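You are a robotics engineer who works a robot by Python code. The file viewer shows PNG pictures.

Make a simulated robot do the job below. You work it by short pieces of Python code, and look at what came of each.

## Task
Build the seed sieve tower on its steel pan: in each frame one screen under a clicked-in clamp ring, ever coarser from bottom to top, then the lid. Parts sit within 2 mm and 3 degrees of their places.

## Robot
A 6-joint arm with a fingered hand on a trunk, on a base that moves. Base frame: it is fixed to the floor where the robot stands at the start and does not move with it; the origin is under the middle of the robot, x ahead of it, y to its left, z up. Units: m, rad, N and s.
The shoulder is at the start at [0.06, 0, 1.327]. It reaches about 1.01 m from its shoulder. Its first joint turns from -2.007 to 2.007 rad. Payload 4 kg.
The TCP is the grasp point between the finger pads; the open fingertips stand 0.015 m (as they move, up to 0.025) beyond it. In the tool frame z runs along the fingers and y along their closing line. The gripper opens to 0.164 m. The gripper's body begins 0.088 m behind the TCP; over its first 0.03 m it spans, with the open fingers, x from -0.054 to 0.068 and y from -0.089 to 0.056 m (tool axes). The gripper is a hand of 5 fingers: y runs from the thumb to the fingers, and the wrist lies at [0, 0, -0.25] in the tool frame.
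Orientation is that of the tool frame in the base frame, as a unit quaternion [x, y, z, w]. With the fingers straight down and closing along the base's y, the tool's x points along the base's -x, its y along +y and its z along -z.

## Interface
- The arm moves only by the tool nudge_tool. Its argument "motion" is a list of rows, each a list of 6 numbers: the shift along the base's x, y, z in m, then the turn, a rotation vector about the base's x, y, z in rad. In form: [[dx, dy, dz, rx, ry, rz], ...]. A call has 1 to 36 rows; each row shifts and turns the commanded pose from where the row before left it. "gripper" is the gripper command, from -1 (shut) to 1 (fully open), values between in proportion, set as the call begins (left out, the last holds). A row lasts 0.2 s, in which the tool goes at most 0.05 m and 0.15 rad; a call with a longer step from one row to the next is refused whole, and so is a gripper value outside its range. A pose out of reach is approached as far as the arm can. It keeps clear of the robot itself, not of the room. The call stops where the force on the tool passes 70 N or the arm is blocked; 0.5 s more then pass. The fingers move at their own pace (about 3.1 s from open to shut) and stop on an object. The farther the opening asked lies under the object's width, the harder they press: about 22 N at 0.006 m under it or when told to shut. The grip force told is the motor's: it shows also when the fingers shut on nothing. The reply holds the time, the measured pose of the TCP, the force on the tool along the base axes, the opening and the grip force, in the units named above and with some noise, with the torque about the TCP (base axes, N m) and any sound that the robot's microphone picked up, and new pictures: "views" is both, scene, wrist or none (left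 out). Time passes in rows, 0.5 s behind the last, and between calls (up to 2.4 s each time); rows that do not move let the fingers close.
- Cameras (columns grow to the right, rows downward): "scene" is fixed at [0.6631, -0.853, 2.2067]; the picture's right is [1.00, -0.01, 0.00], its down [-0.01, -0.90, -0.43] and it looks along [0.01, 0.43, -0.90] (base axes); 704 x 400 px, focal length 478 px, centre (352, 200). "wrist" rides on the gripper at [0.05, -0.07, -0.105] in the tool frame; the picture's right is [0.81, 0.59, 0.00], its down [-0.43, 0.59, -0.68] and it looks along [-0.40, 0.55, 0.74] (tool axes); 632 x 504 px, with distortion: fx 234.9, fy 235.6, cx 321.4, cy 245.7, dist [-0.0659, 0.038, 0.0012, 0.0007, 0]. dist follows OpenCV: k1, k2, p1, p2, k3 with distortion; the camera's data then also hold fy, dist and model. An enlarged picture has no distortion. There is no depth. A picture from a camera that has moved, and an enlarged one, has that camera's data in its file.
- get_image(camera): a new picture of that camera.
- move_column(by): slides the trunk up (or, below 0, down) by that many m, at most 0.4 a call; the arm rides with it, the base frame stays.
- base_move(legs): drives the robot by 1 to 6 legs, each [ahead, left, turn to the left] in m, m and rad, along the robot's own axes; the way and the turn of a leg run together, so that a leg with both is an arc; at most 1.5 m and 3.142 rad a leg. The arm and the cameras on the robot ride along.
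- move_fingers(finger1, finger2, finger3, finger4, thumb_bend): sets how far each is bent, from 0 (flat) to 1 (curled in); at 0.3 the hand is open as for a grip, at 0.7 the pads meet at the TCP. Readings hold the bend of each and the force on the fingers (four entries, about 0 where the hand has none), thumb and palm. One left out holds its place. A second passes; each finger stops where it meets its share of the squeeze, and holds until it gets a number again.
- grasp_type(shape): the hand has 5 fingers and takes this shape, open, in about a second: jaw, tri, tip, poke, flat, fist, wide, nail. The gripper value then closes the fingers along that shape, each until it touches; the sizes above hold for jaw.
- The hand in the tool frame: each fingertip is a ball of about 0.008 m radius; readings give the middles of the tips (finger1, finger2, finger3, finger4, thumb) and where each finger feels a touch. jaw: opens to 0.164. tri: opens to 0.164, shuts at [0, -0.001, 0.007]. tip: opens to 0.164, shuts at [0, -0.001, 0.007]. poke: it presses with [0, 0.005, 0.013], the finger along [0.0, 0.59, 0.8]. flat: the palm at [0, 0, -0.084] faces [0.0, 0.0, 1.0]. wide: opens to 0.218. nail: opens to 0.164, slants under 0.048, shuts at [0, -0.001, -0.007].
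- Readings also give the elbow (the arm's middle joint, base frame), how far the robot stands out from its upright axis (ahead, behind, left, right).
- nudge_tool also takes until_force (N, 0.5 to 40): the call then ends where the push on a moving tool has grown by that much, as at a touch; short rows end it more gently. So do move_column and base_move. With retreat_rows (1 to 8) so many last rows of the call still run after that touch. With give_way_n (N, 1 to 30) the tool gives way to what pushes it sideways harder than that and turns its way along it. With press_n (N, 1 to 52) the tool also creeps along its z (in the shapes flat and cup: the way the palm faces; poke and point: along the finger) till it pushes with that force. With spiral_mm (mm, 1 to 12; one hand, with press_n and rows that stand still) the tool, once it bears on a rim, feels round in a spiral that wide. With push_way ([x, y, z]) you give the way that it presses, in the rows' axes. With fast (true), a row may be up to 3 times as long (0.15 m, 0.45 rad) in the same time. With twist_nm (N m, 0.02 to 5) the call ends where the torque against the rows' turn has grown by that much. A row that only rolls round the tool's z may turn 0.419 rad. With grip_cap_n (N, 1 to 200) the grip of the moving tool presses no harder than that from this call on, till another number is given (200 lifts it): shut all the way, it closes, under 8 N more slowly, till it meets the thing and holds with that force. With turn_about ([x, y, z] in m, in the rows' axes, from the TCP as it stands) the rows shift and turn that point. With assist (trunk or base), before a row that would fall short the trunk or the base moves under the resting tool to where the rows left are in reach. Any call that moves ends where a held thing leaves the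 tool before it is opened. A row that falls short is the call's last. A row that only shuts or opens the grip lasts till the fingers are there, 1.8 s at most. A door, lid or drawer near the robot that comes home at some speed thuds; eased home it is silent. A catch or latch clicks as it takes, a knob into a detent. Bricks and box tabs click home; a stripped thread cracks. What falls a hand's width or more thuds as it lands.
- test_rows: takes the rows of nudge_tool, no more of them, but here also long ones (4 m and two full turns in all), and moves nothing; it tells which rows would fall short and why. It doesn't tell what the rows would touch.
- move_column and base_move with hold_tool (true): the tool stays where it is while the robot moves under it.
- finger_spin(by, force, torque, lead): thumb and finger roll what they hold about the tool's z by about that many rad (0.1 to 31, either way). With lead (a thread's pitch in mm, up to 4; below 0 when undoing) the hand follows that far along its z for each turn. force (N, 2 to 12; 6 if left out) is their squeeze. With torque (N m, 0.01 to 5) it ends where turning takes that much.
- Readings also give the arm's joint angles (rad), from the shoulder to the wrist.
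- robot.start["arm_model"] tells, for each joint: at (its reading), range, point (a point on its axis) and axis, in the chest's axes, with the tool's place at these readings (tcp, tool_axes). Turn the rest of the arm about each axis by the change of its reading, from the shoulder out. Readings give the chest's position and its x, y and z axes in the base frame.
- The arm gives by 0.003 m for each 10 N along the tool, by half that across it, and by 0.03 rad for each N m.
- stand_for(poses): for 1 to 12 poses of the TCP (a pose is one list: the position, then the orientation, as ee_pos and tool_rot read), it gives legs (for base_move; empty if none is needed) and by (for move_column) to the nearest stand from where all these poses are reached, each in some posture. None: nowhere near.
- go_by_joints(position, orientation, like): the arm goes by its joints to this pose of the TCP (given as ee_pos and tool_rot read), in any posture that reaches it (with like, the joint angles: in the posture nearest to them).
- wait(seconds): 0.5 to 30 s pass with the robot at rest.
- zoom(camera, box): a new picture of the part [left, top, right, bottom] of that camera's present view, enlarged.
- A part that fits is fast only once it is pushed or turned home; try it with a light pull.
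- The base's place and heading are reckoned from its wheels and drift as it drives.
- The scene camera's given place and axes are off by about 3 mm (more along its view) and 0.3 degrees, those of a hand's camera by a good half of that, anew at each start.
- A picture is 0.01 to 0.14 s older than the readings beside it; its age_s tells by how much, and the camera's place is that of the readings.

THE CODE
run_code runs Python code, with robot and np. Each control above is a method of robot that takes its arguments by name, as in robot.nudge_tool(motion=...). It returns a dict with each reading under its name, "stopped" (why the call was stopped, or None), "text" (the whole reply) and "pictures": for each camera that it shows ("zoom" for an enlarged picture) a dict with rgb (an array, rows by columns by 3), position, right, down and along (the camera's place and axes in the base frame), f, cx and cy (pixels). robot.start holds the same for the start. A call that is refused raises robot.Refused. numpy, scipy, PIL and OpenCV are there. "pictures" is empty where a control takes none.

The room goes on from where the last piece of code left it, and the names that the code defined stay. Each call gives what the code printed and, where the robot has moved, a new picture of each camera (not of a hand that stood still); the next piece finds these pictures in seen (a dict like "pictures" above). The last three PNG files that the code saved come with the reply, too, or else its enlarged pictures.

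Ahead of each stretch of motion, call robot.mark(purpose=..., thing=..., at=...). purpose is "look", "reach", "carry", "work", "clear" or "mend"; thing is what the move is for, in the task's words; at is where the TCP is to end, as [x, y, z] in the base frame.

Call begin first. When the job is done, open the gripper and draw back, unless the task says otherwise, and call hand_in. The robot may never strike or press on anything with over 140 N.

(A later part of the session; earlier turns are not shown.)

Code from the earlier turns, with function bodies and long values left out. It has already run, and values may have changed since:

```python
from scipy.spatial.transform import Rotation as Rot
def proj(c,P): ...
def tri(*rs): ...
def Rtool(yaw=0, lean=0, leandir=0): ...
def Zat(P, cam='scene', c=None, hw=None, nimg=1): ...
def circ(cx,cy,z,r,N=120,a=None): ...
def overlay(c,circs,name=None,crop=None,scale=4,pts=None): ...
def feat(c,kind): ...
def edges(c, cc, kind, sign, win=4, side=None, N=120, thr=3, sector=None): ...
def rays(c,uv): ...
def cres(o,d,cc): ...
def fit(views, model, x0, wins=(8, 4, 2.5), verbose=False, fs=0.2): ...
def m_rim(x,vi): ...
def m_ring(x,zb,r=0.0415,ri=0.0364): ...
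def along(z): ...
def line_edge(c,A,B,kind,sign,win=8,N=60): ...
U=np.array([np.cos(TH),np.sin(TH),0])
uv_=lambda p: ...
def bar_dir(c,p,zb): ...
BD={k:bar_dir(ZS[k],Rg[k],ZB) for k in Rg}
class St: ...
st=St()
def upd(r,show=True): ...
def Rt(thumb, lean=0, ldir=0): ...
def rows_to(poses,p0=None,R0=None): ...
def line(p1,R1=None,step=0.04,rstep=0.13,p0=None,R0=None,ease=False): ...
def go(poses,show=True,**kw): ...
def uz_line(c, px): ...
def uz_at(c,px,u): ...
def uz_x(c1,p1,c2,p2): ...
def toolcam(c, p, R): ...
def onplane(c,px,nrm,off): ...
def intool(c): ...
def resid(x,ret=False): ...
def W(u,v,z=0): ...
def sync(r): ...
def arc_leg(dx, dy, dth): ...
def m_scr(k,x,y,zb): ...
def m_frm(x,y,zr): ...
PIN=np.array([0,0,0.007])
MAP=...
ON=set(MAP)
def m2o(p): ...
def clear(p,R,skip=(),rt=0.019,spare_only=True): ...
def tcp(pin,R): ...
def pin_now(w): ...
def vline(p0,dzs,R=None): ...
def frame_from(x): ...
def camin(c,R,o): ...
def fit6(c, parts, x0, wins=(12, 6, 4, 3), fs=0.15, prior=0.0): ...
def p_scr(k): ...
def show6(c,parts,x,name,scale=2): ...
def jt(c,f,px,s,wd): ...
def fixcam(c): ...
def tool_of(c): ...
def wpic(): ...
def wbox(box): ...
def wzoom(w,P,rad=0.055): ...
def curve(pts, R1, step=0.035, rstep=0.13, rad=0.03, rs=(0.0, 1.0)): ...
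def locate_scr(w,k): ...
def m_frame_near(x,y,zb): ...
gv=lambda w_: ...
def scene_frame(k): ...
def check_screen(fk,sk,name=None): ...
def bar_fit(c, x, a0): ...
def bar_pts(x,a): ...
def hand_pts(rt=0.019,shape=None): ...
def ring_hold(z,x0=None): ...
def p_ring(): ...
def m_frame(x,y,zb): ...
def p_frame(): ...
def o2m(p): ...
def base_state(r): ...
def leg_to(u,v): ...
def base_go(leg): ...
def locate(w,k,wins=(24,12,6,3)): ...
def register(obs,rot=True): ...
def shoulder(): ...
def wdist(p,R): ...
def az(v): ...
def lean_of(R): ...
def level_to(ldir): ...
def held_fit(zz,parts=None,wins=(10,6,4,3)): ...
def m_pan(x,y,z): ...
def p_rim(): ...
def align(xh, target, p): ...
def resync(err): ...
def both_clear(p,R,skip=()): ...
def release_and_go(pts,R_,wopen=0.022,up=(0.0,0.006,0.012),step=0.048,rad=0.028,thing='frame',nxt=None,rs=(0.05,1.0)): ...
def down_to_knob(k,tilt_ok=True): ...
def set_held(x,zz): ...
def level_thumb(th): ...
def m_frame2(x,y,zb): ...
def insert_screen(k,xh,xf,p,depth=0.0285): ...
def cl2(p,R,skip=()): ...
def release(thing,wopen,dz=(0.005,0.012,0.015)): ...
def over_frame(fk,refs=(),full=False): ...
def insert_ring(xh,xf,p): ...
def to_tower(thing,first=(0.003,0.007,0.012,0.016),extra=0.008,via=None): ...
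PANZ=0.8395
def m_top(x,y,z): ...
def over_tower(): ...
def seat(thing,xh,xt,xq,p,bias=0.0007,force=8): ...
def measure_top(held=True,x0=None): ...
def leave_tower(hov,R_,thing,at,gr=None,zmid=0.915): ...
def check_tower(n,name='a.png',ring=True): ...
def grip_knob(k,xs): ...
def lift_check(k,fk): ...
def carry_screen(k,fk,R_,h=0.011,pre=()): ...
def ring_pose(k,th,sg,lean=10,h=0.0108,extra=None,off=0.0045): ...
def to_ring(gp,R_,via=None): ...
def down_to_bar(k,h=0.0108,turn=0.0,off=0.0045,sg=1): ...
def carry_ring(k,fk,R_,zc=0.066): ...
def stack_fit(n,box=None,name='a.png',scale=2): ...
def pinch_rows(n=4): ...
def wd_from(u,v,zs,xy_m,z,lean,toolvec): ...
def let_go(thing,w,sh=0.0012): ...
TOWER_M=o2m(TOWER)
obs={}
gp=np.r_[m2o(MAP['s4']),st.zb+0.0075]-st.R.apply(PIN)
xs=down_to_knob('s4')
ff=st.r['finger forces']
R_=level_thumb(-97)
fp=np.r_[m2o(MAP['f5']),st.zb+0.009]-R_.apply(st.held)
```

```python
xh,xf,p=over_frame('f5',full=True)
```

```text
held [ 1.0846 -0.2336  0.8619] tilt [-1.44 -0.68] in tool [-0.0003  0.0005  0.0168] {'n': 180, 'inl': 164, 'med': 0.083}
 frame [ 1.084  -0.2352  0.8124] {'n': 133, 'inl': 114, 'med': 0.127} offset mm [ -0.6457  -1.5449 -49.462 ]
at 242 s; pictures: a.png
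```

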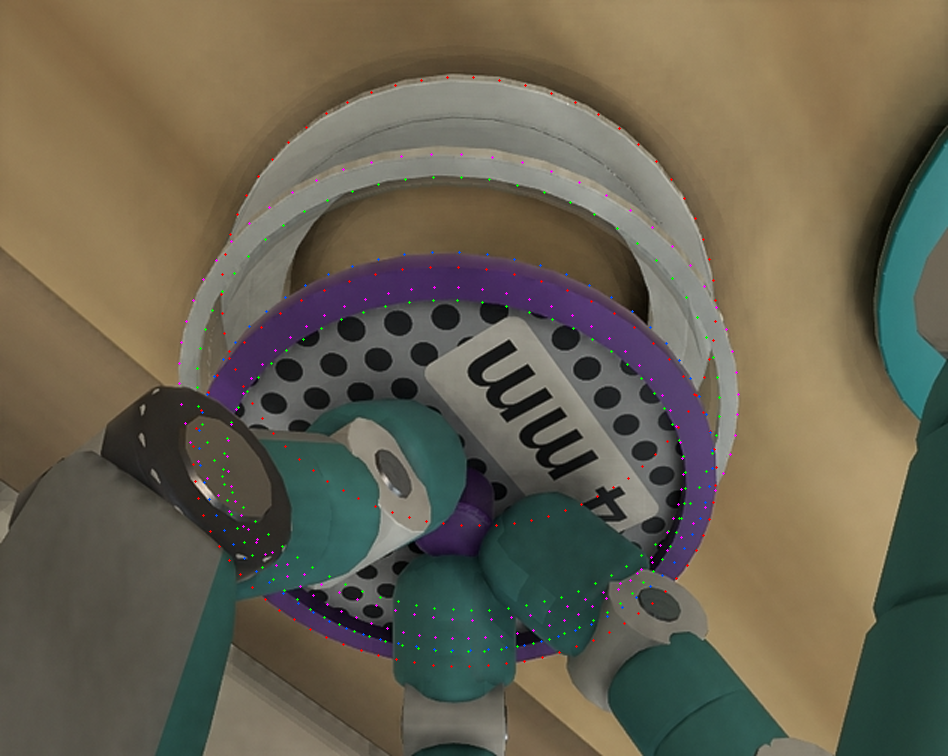

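```python
xh_=xh.copy(); xh_[3]*=0.3
insert_screen('s4',xh_,xf,p)
```

```text
wd 0.7525855309294486
t 246.1 stop stopped in row 18: the force on the tool changed by as much as was asked; the commanded pose now lies on the row's line, as far along as the tool got ee [1.0839, -0.2381, 0.8373] err mm [ 1.8 -2.5  3.3] rot err deg [-0.18 -0.5  -0.01] F [0.3, -0.4, 0.5] T [0.02, 0.0, 0.01] w 0.0086 gf 4.3 ff [0.0, 2.1, 3.9, 0.1, 4.2, 0.1]
    touch: [-, [0.0034, 0.005, 0.0077], [-0.0038, 0.0065, 0.0082], -, [-0.0017, -0.0061, 0.0082]] | joints allow a turn about the tool's z of: [4.538, -1.396] | stopped in row 18: the force on the tool changed by as much as was asked; the commanded pose now lies on the row's line, as far along as the tool got
[[0.0983, -0.0314, -0.0005], [0.0084, 0.0096, 0.0067], [-0.0074, 0.0105, 0.0065], [-0.0968, -0.0326, 0.0014], [0.0003, -0.0123, 0.0048]]
frame [ 1.0847 -0.2362  0.811 ] {'n': 137, 'inl': 115, 'med': 0.088} screen rel frame [0.2285 0.3935 9.2999]
at 246 s; pictures: scene, wrist, a.png
```

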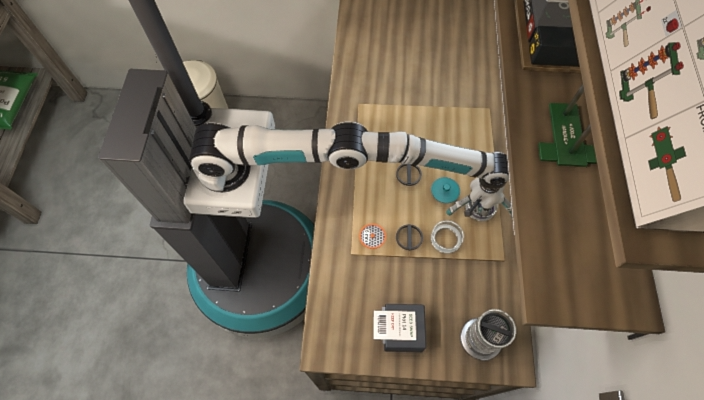

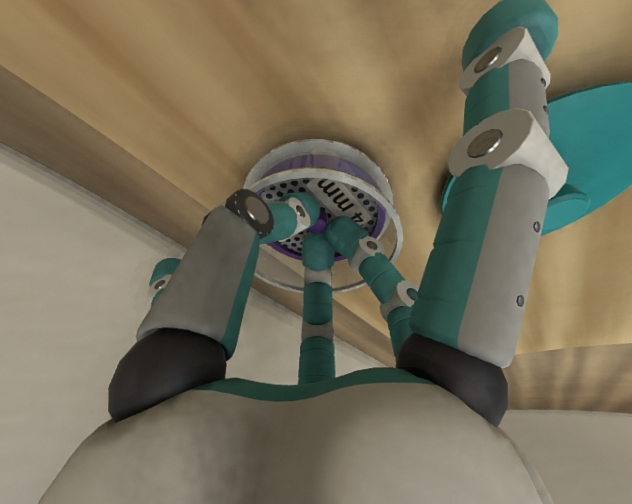

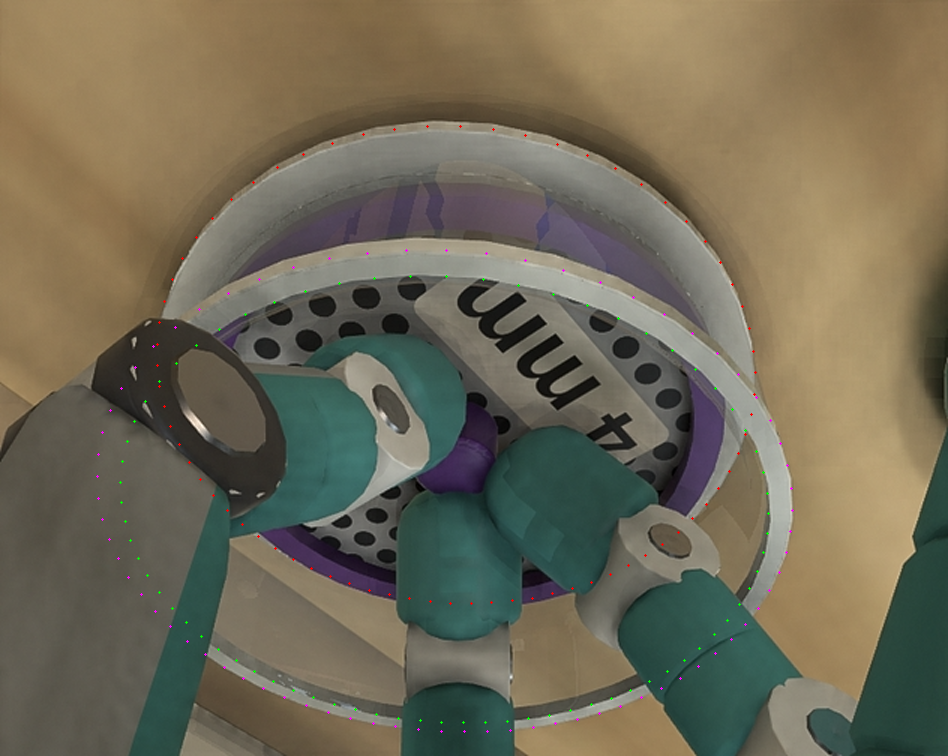

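```python
r=release('4 mm screen',0.016,dz=(0.006,0.014,0.016))
th=np.degrees(BD['r4']+st.T[2])-270
gp,R_=ring_pose('r4',th,1,lean=11,h=0.0112,off=0.005); print(th,wdist(gp,R_),cl2(gp,R_,('r4',)))
dirn=(gp-st.p)*[1,1,0]
r=to_ring(gp,R_,via=[np.r_[(st.p+dirn*0.5)[:2],0.905]])
```

```text
t 248.2 stop None ee [1.0827, -0.2367, 0.8734] err mm [ 0.6 -1.1  0.1] rot err deg [-0.17 -0.49 -0.24] F [-0.3, -0.3, 0.4] T [0.0, 0.0, -0.03] w 0.0166 gf 0.1 ff [0.0, 0.0, 0.1, 0.0, 0.1, 0.0]
    joints allow a turn about the tool's z of: [4.538, -1.396]
-184.1463017414524 0.5733644173844968 [('r5', 74), ('r5', 79)]
15 [('f5', 13), ('f5', 21), ('f5', 27), ('f5', 32), ('f5', 38), ('lid', 39), ('lid', 40), ('lid', 41), ('lid', 41), ('lid', 47), ('r4', 55), ('r4', 48), ('r4', 38), ('r4', 29), ('r4', 21)] 0.7453185282880403
every row is in reach
t 251.6 stop None ee [0.8666, -0.108, 0.8647] err mm [ 0.5 -0.2 -0.1] rot err deg [-0.46 -0.16 -0.23] F [0.1, -0.7, 0.6] T [-0.01, 0.01, 0.0] w 0.0258 gf 0.0 ff [0.0, 0.0, 0.0, 0.0, 0.1, 0.0]
    joints allow a turn about the tool's z of: [2.443, -3.491]
[-0.33, 0.702, 0.0, 1.658, -0.253, 0.853, 0.476]
at 252 s; pictures: scene, wrist
```

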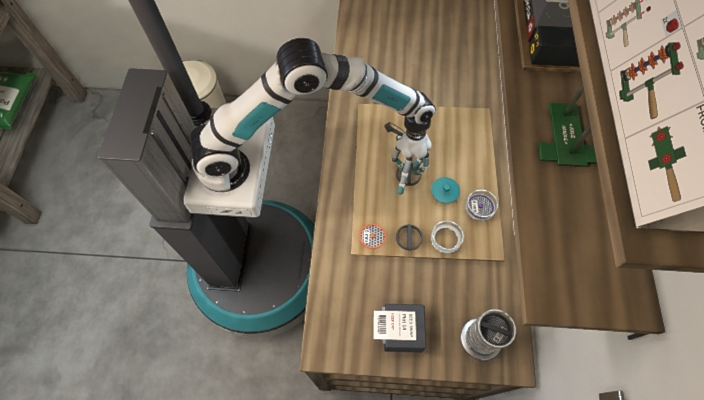

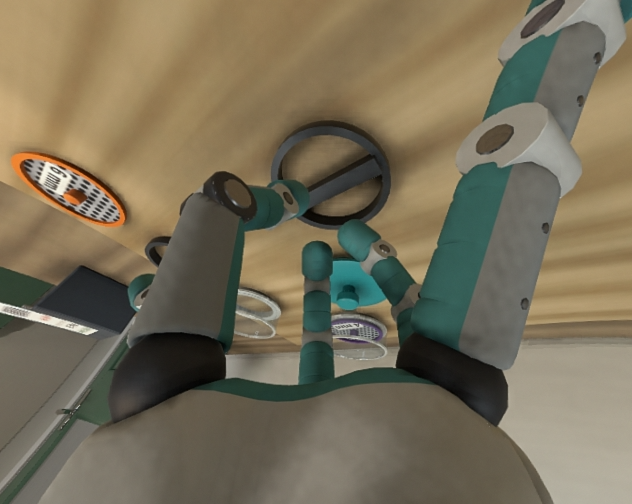

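```python
old=MAP['f5'].copy(); check_screen('f5','s4','c.png'); print((MAP['f5']-old)*1000)
down_to_bar('r4',h=0.0112,off=0.005)
```

```text
frame [ 1.0812 -0.2206] [-0.545  0.662] {'n': 110, 'inl': 108, 'med': 0.077}
screen bottom over board (far edge) 9.79362663507044 {'n': 58, 'inl': 54, 'med': 0.173}
screen bottom over board (knob) 10.411272952303484 {'n': 57, 'inl': 34, 'med': 0.326}
[-0.545  0.662]
[ 0.8669 -0.1054  0.812 ] {'n': 167, 'inl': 139, 'med': 0.112} bar 85.35369825854762 thumb 175.57229054830884 tool [ 0.8668 -0.1067  0.8654] cmd [ 0.8661 -0.1078  0.8648]
yaw fix -0.19866729763731428
d [ 0.0002 -0.0024 -0.0359]
wd 0.571640071515685
t 253.6 stop None ee [0.8661, -0.1101, 0.8292] err mm [-0.2  0.1  0.3] rot err deg [-0.38 -0.08 -0.24] F [0.3, -0.3, 0.4] T [0.02, -0.01, -0.02] w 0.0258 gf 0.1 ff [0.0, 0.0, 0.0, 0.0, 0.0, 0.1]
    joints allow a turn about the tool's z of: [2.443, -3.491]
{'n': 120, 'inl': 104, 'med': 0.056} ring vs pin [  0.2197   5.9072 -11.1815] in tool [ 0.008  -0.0005  0.0163]
[[0.113, -0.0365, -0.0111], [0.0129, 0.017, 0.0079], [-0.0127, 0.0169, 0.0074], [-0.1104, -0.0358, -0.009], [0.0003, -0.0207, 0.0075]]
at 254 s; pictures: scene, wrist, c.png, b.png, a.png
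```

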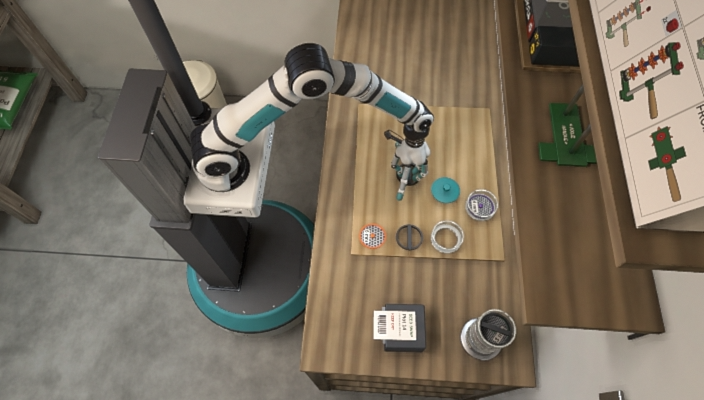

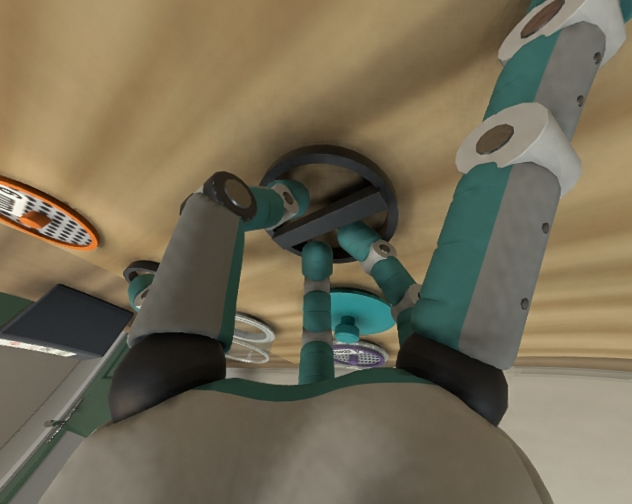

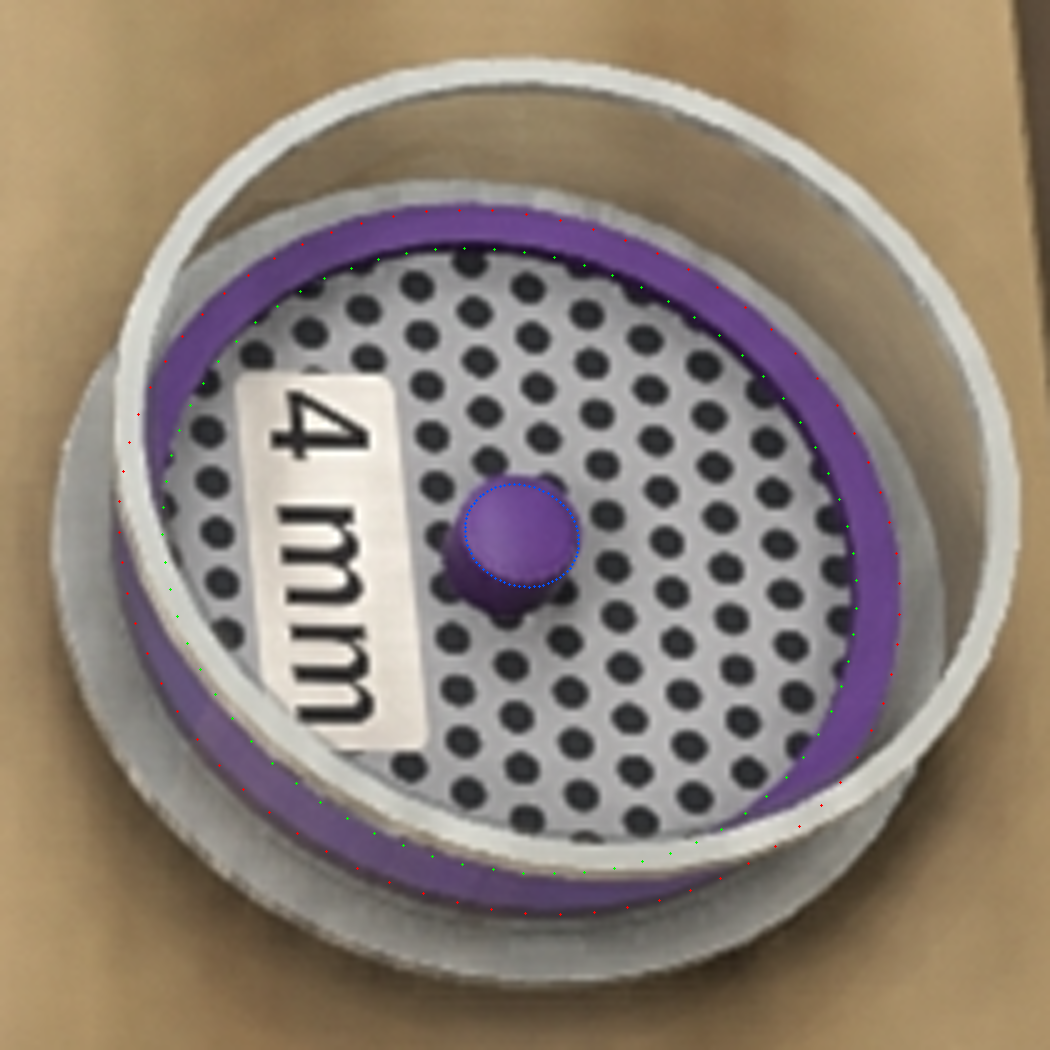

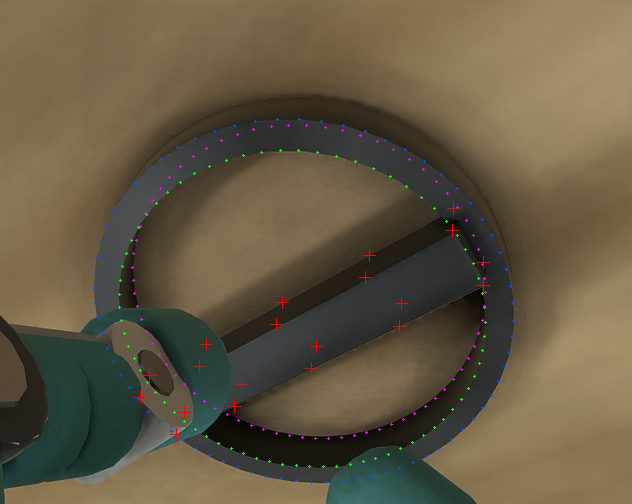

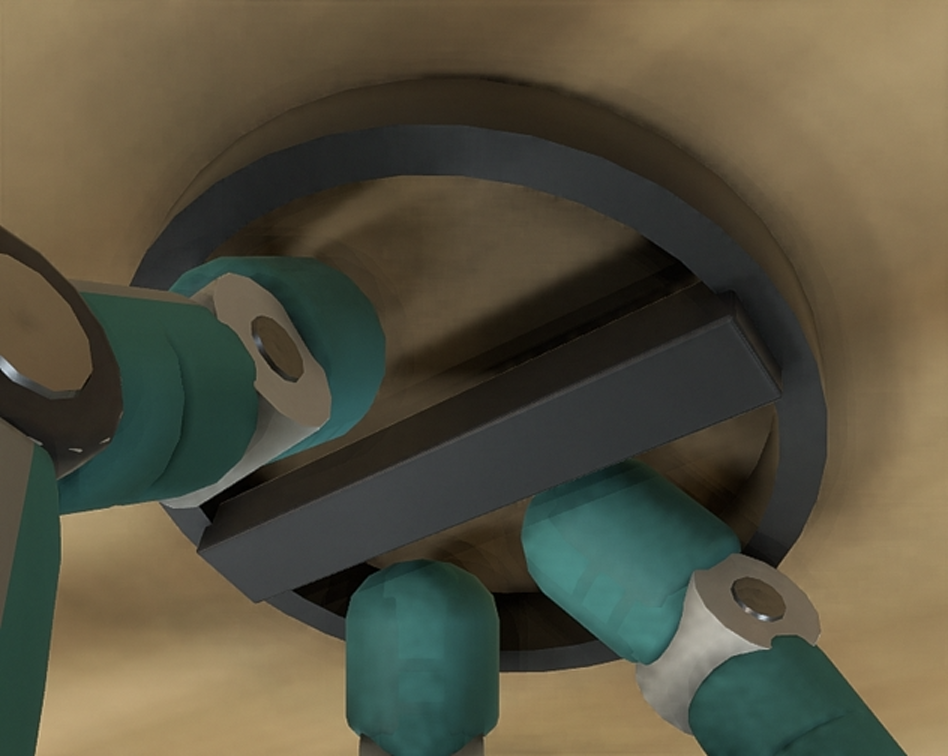

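```python
R_=level_to(0)
r=carry_ring('r4','f5',R_)
xh,xf,p=over_frame('f5',full=True)
```

```text
wd 0.7258718863988152 0.7269085146222395 seat clearance [('board', -1), ('f6', 25), ('f5', 28)]
20 [('board', -6), ('board', 5), ('board', 17), ('board', 32), ('board', 46), ('board', 51), ('board', 52), ('board', 52), ('board', 52), ('board', 52), ('board', 52), ('board', 52), ('lid', 43), ('lid', 39), ('lid', 37), ('lid', 39), ('lid', 40), ('f6', 36), ('f6', 27), ('f6', 25)] [(12, 'f5'), (16, 'f5'), (21, 'f5')] 0.7258718863988152
every row is in reach
t 259.6 stop None ee [1.0887, -0.2322, 0.8783] err mm [ 0.6 -0.6 -0.7] rot err deg [-0.04 -0.49 -0.33] F [0.1, -0.5, -0.1] T [0.0, 0.01, -0.01] w 0.009 gf 15.9 ff [0.0, 10.0, 9.6, 0.0, 17.6, 0.1]
    touch: [-, [0.0054, 0.0037, 0.0061], [-0.0067, 0.0046, 0.0061], -, [0.0006, -0.0073, 0.0057]] | joints allow a turn about the tool's z of: [4.538, -1.396]
[-0.042, 1.124, 0.0, 0.84, 0.017, 0.969, -1.625] [[0.0976, -0.0312, 0.0009], [0.0079, 0.009, 0.0061], [-0.007, 0.0089, 0.0068], [-0.0885, -0.0288, 0.0046], [-0.0006, -0.0132, 0.0059]]
held [ 1.0848 -0.234   0.8617] tilt [ 0.69 -0.76] in tool [ 0.0076 -0.0015  0.0155] {'n': 202, 'inl': 156, 'med': 0.069}
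 frame [ 1.0846 -0.2353  0.811 ] {'n': 134, 'inl': 119, 'med': 0.132} offset mm [ -0.1417  -1.291  -50.6703]
at 260 s; pictures: scene, wrist, a.png
```

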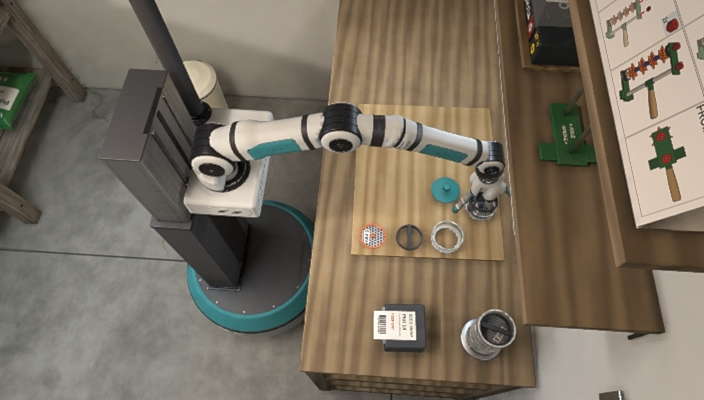

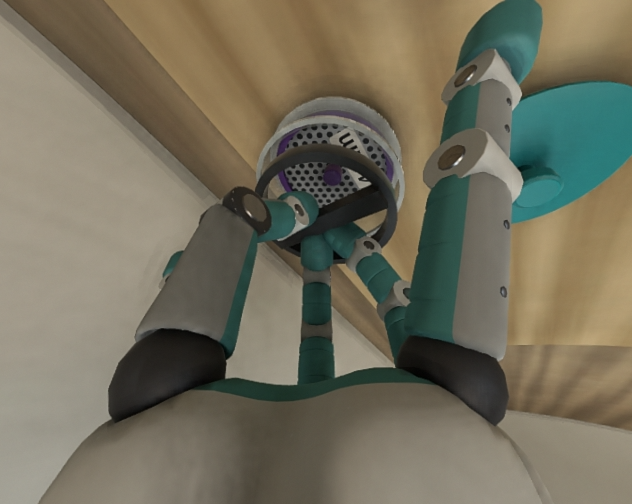

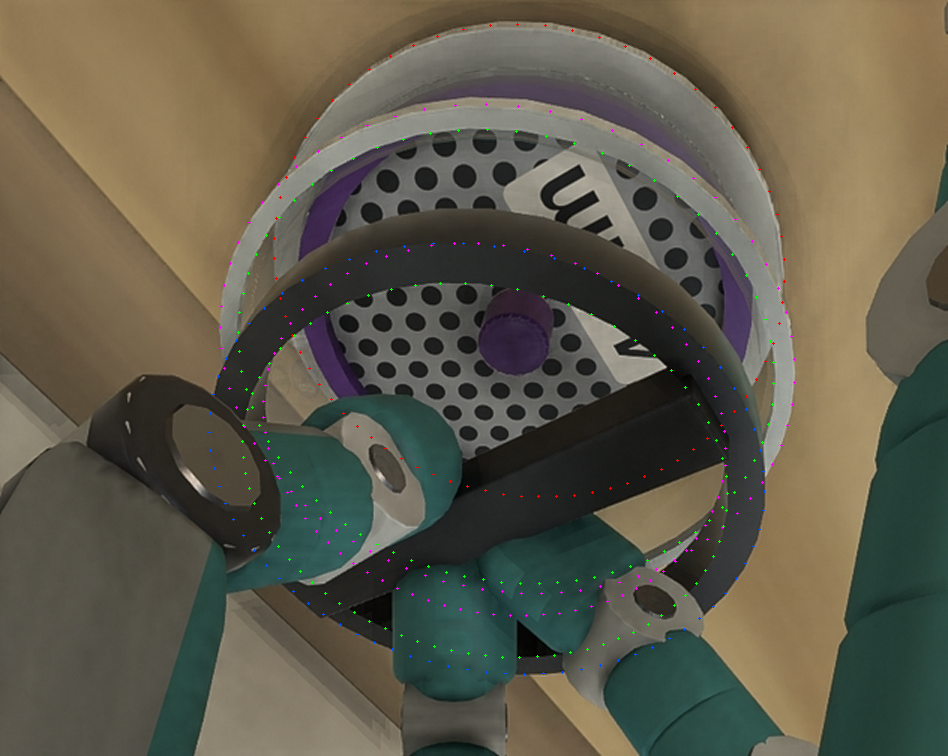

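```python
r=insert_ring(xh,xf,p); print(lean_of(st.R))
```

```text
wd 0.7281585981118422 0.7291460937432508
t 263.8 stop stopped in row 18: the force on the tool changed by as much as was asked; the commanded pose now lies on the row's line, as far along as the tool got ee [1.0889, -0.234, 0.8423] err mm [ 0.8 -1.2 11.4] rot err deg [ 0.21 -0.72  0.11] F [-1.7, 0.2, 3.2] T [0.01, 0.0, 0.02] w 0.0096 gf 15.6 ff [0.0, 10.8, 10.6, 0.1, 19.4, 0.0]
    touch: [-, [0.0073, 0.0044, 0.0062], [-0.0074, 0.0034, 0.005], -, [-0.0005, -0.0075, 0.0068]] | joints allow a turn about the tool's z of: [4.538, -1.396] | heard: snap | stopped in row 18: the force on the tool changed by as much as was asked; the commanded pose now lies on the row's line, as far along as the tool got
frame [ 1.0846 -0.235   0.8132] {'n': 148, 'inl': 126, 'med': 0.105} ring rel frame [ 0.0791  0.0375 14.927 ]
(10.992924371532338, -2.124247823284075)
at 264 s; pictures: scene, wrist, a.png
```

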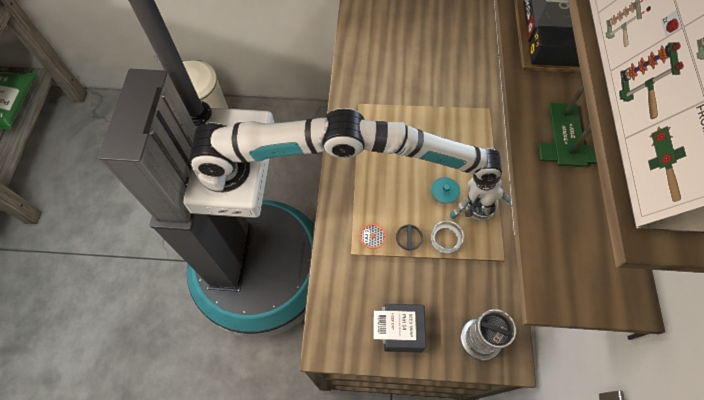

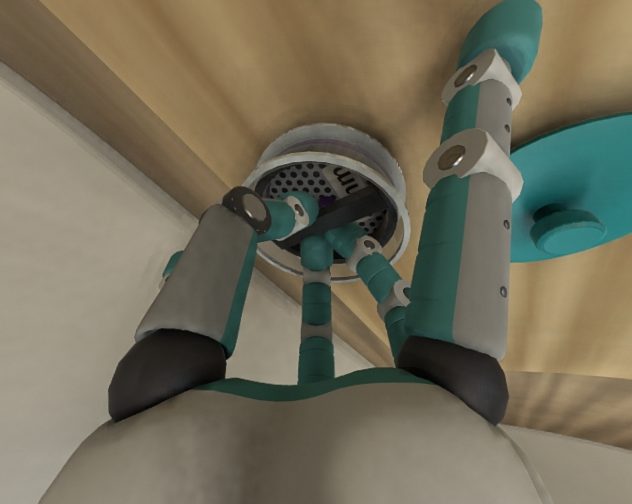

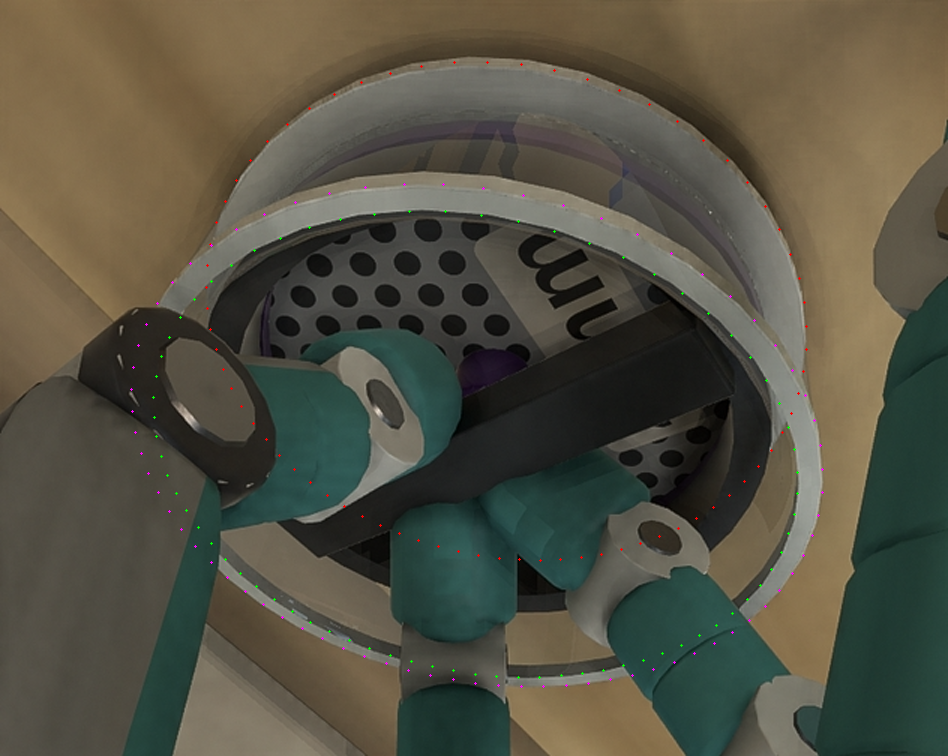

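```python
ON.discard('f5')
leg=leg_to(-0.3125,-0.435); h=st.r['robot x, y, heading'][2]
dB=np.array([np.cos(h)*leg[0]-np.sin(h)*leg[1],np.sin(h)*leg[0]+np.cos(h)*leg[1],0]); print(leg,dB)
tw=m2o(TOWER_M); rad=az(np.r_[tw,0]-dB-shoulder()); R_=level_to(rad); print(lean_of(R_))
hov=np.r_[tw,st.ztop+0.026]-R_.apply(st.held); pre=hov-dB; print(pre,wdist(pre,R_))
p0=st.p; up=vline(st.p,(0.003,0.007,0.012,0.016)); st.p=up[-1][0]
dirn=(pre-st.p)*[1,1,0]; dirn/=np.linalg.norm(dirn)
poses=up+curve([st.p+dirn*0.006+[0,0,0.04],st.p*0.4+pre*0.6-U*0.002+[0,0,0.03],pre],R_,step=0.04,rad=0.025,rs=(0.15,0.95)); st.p=p0
print(len(poses),[round(wdist(*a),3) for a in poses],[clear(*a)[0] for a in poses[3:]],[round(float((a[0]+a[1].apply(st.held))[2]-st.zr),3) for a in poses])
t=robot.test_rows(motion=rows_to(poses))['text'].split('\n')[0]; print(t); assert t.startswith('every')
# the same stand, with the hand at the height of the sixth frame and the lid
for dz,ex in ((0.035,0),(0.06,4)):
    Rx=Rot.from_rotvec(np.array([np.sin(np.radians(rad)),-np.cos(np.radians(rad)),0])*np.radians(ex))*R_
    print(dz,wdist(pre+[0,0,dz],Rx),robot.test_rows(motion=rows_to(poses+[(pre+[0,0,dz],Rx)]))['text'].split('\n')[0])
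```

```text
[0.0005266005807746054, -0.22567095685524863, 0.0] [-0.0234 -0.2245  0.    ]
(11.717230534955025, -17.209258208092667)
[ 1.0578 -0.4137  1.0261] 0.7422037062383334
12 [0.729, 0.729, 0.729, 0.729, 0.728, 0.728, 0.727, 0.727, 0.73, 0.734, 0.738, 0.742] [('f6', 24), ('f6', 31), ('f6', 47), ('f6', 67), ('f6', 90), ('f6', 112), ('f6', 127), ('f6', 138), ('f6', 148)] [-0.036, -0.029, -0.017, -0.001, 0.018, 0.044, 0.067, 0.09, 0.112, 0.127, 0.138, 0.145]
every row is in reach
0.035 0.7497804097257771 every row is in reach
0.06 0.7386987934551628 every row is in reach
at 264 s; pictures: scene, wrist
```

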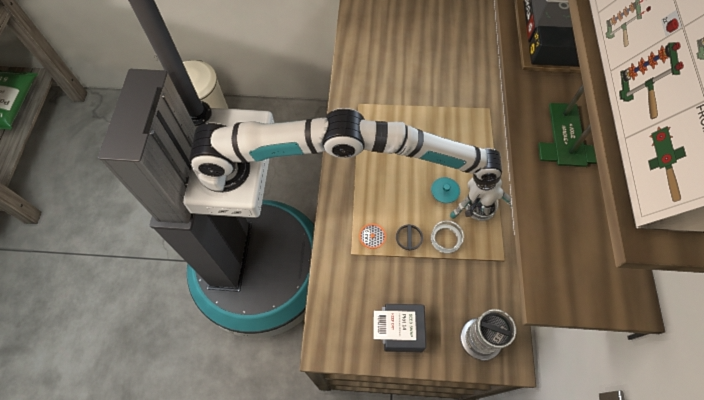

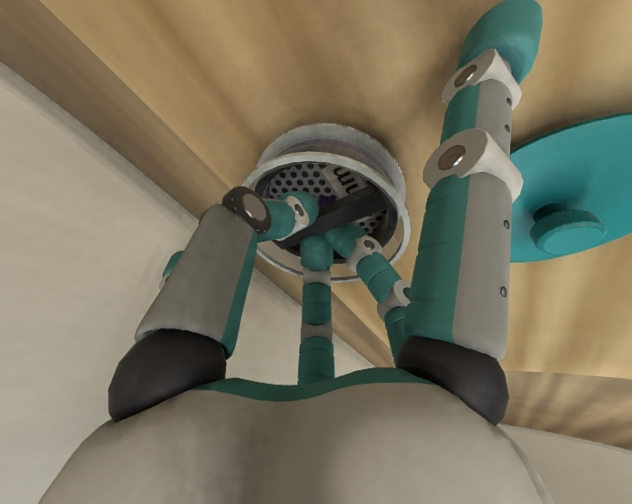

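```python
LIDPIC=wbox([470,100,632,290]); overlay(LIDPIC,[],'b.png',scale=1.5)
robot.mark(purpose='carry',thing='frame with 4 mm screen',at=list(hov-[0,0,0.031]))
r=go(poses); print(r['joint angles'],r['elbow'])
zz=wbox([222,110,422,300]); xh=held_fit(zz); set_held(xh,zz); show6(zz,st.parts,xh,'a.png',scale=1.2)
```

```text
t 267.3 stop None ee [1.0593, -0.4141, 1.0253] err mm [ 1.5 -0.4 -0.8] rot err deg [ 0.17 -0.26  0.14] F [0.0, -0.5, -1.0] T [-0.01, -0.01, -0.01] w 0.0095 gf 16.4 ff [0.1, 9.9, 9.3, 0.0, 18.2, 0.1]
    touch: [-, [0.0073, 0.0045, 0.0062], [-0.007, 0.0039, 0.0062], -, [-0.0004, -0.0085, 0.0064]] | joints allow a turn about the tool's z of: [4.538, -1.396]
[0.192, 1.012, 0.0, 0.675, 0.003, 1.243, -1.564] [0.6188, -0.2772, 1.2794]
held [ 1.0552 -0.4151  0.993 ] tilt [ 0.01 -1.46] in tool [ 0.0101 -0.0012  0.0311] {'n': 147, 'inl': 123, 'med': 0.047}
at 267 s; pictures: scene, wrist, b.png, a.png
```

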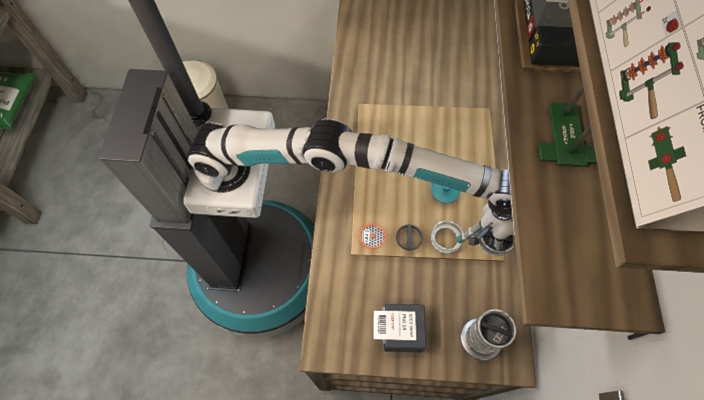

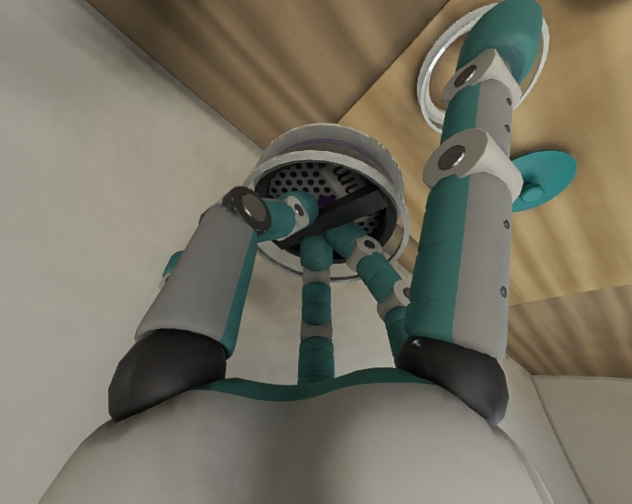

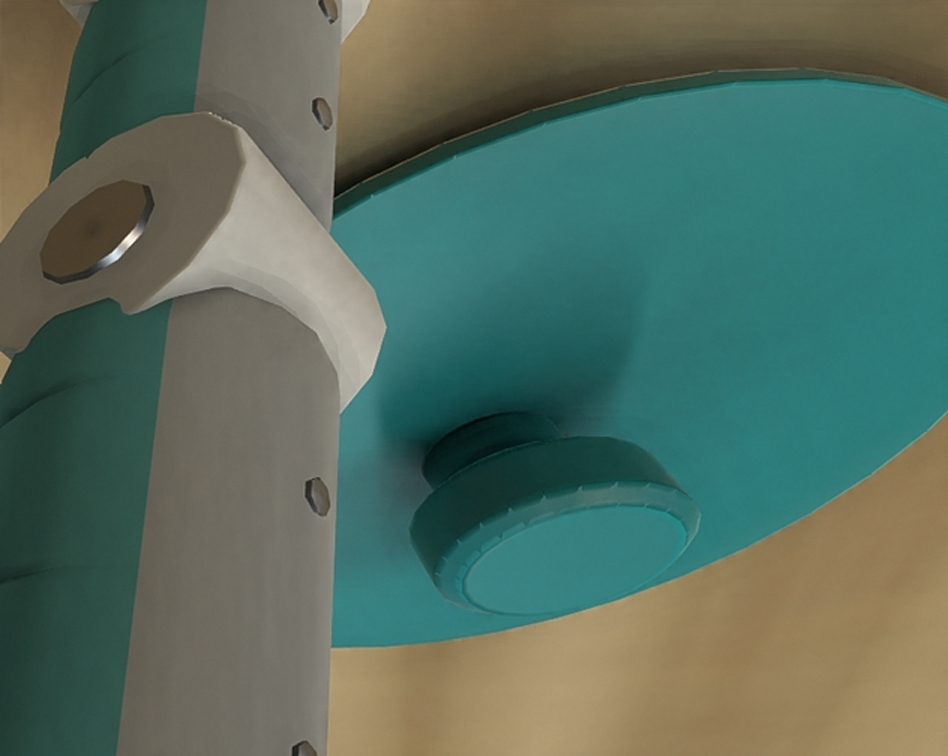

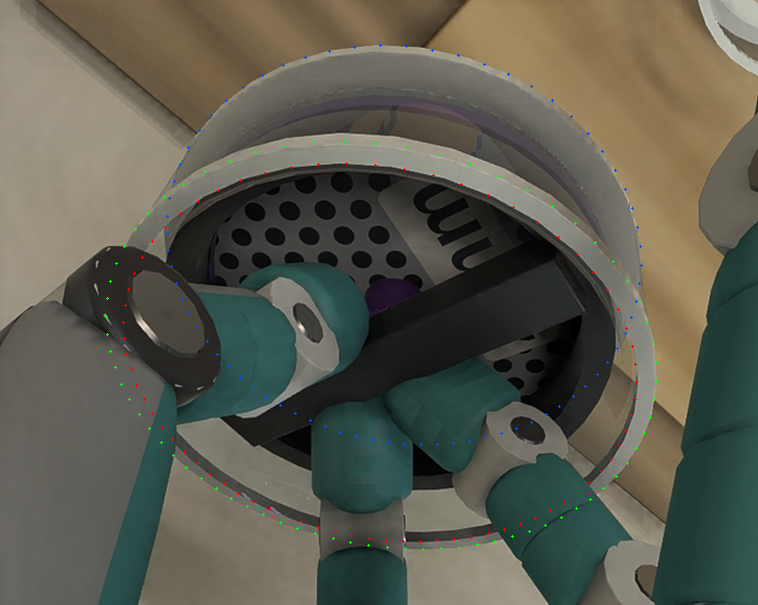

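```python
r=base_go(leg)
TOWER=np.array(m2o(TOWER_M)); print(TOWER, uv_(base_state(st.r)[0]))
w=wpic(); q=proj(w,np.r_[circ(*TOWER,PANZ-0.033,0.072,N=24),circ(*TOWER,st.ztop,0.056,N=24)])
zp=wbox([int(q[:,0].min())-4,int(q[:,1].min())-4,int(q[:,0].max())+4,int(min(q[:,1].max(),215))])
xq,i=fit([zp],lambda x,vi:m_pan(*x),[*TOWER,PANZ],wins=(40,24,14,8,4,3)); print(' pan',xq,i)
assert i['inl']>60
MAP['pan_a']=TOWER_M; obs={'pan_a':xq}; register(obs,rot=False); TOWER=np.array(xq[:2])
xh,xt,xq,p=over_tower()
print(wdist(*align(xh,[*xt[:2],xt[2]+0.003],p)))
```

```text
t 275.7 stop None ee [1.0346, -0.6457, 1.0249] err mm [ 1.5 -0.4 -0.8] rot err deg [ 0.2  -0.15  0.26] F [0.0, -0.1, 0.0] T [0.02, 0.01, 0.0] w 0.0095 gf 16.0 ff [0.0, 9.3, 9.6, 0.1, 18.3, 0.0]
    touch: [-, [0.0076, 0.0036, 0.0069], [-0.007, 0.0036, 0.0072], -, [0.0, -0.0078, 0.0059]]
[0.2266, -0.4054, -0.11] [0.2296, -0.4082, 1.1266] [0.9941, -0.1084, -0.0025]
[ 1.0298 -0.6383] [-0.3135 -0.4375]
 pan [ 1.0278 -0.6466  0.8408] {'n': 102, 'inl': 89, 'med': 0.15}
T [ 0.0008 -0.013  -0.02  ] res [0. 0.]
held [ 1.0295 -0.6452  0.9929] tilt [-0.37 -2.11] in tool [ 0.0098 -0.0014  0.0309] {'n': 145, 'inl': 130, 'med': 0.053}
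 pan [ 1.0278 -0.6466  0.8409] {'n': 103, 'inl': 84, 'med': 0.156}
 top [ 1.0264 -0.6471  0.9698] {'n': 109, 'inl': 106, 'med': 0.095} offset mm [ -3.0655  -1.8438 -23.0898]
0.7470258544316528
at 276 s; pictures: scene, wrist, a.png
```

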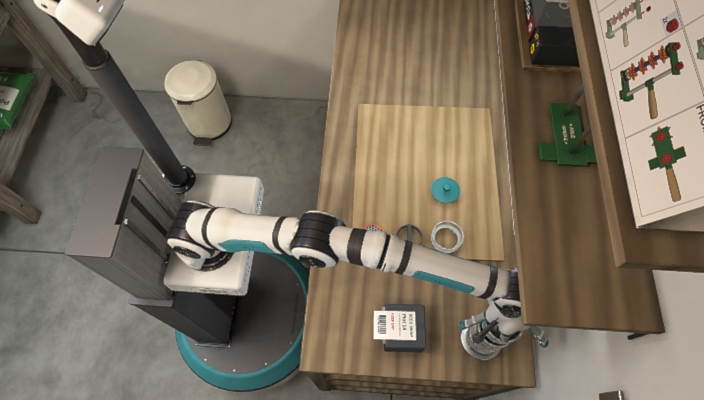

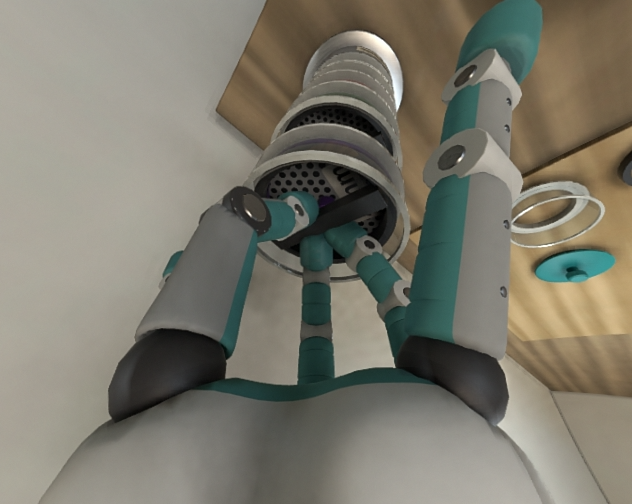

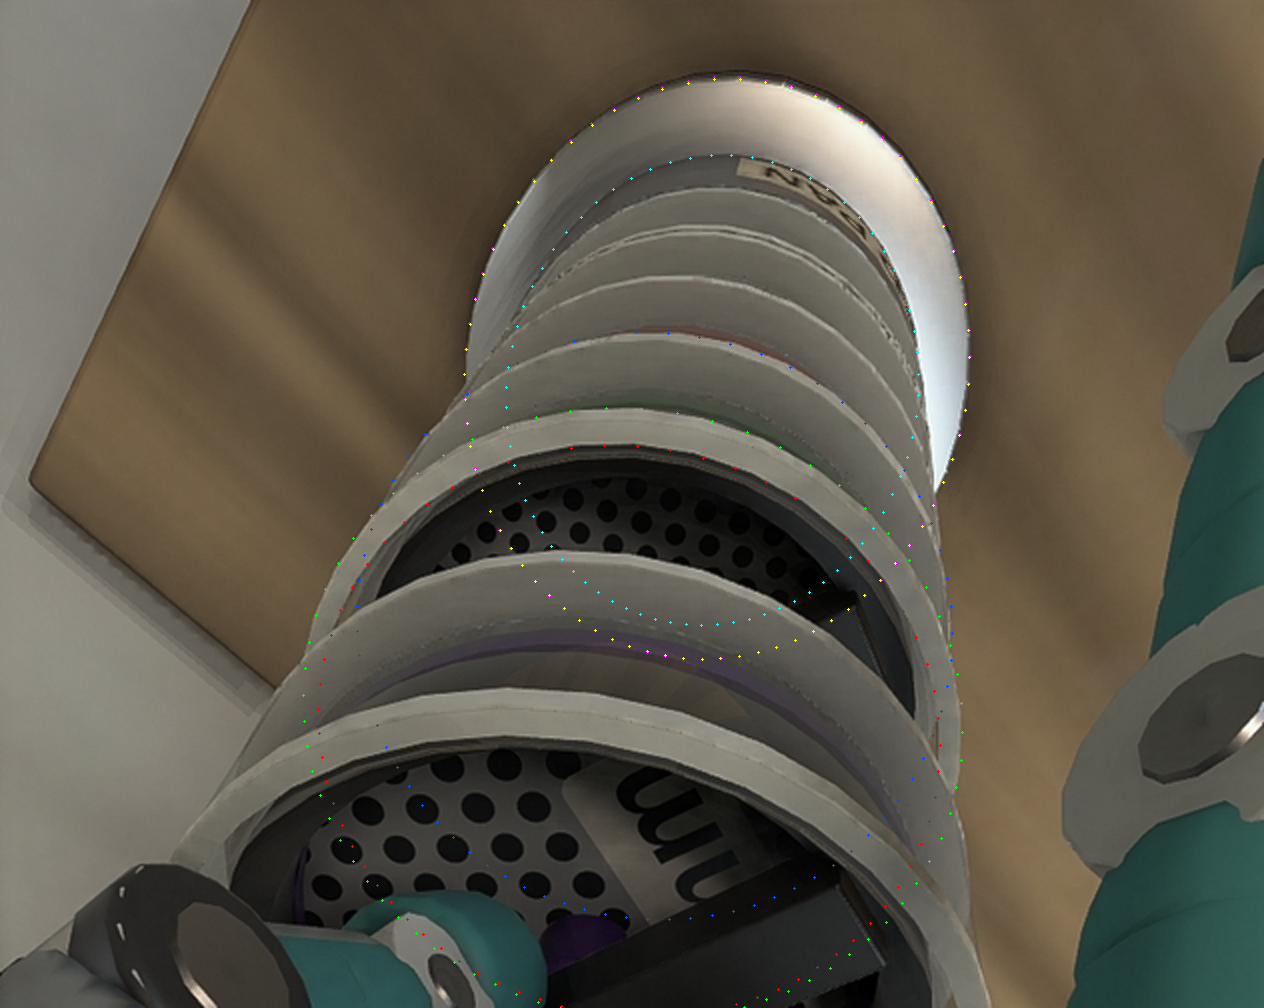

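```python
xh_=xh.copy(); xh_[3:]*=0.7
xh2,xq2=seat('frame with 4 mm screen',xh_,xt,xq,p,bias=0.0005)
zp,xq,out=stack_fit(5,name='b.png')
```

```text
shift [-0.0018 -0.0018 -0.0202] wd 0.7442920518505285
t 279.8 stop stopped in row 17: the force on the tool changed by as much as was asked; the commanded pose now lies on the row's line, as far along as the tool got ee [1.0322, -0.6448, 0.9957] err mm [0.9 2.3 6.7] rot err deg [-0.3  -0.31  0.1 ] F [-0.2, -1.0, 2.5] T [-0.01, -0.04, 0.02] w 0.0092 gf 15.6 ff [0.0, 10.3, 9.8, 0.0, 19.4, 0.1]
    touch: [-, [0.0072, 0.0045, 0.006], [-0.0076, 0.0044, 0.0071], -, [-0.0001, -0.0082, 0.0057]] | joints allow a turn about the tool's z of: [4.538, -1.396] | stopped in row 17: the force on the tool changed by as much as was asked; the commanded pose now lies on the row's line, as far along as the tool got
held [ 1.0279 -0.6446  0.9643] tilt [ 0.03 -0.15] in tool [ 0.0101 -0.0014  0.0309] {'n': 150, 'inl': 135, 'med': 0.042}
 pan [ 1.0276 -0.6456  0.8415] {'n': 91, 'inl': 80, 'med': 0.089} frame rel pan mm [  0.2667   1.0246 122.8821]  sunk under old top 4.063888675480132
 pan [ 1.0276 -0.6456  0.8414] {'n': 91, 'inl': 80, 'med': 0.097}
1 rim rel pan [-0.1341  0.7697] {'n': 31, 'inl': 29, 'med': 0.039}
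2 rim rel pan [0.2242 0.4363] {'n': 34, 'inl': 34, 'med': 0.087}
3 rim rel pan [-0.341   0.0693] {'n': 33, 'inl': 32, 'med': 0.039}
4 rim rel pan [-0.3574  0.2083] {'n': 33, 'inl': 33, 'med': 0.034}
5 rim rel pan [-0.1961  0.8546] {'n': 67, 'inl': 66, 'med': 0.059}
at 280 s; pictures: scene, wrist, a.png, b.png
```

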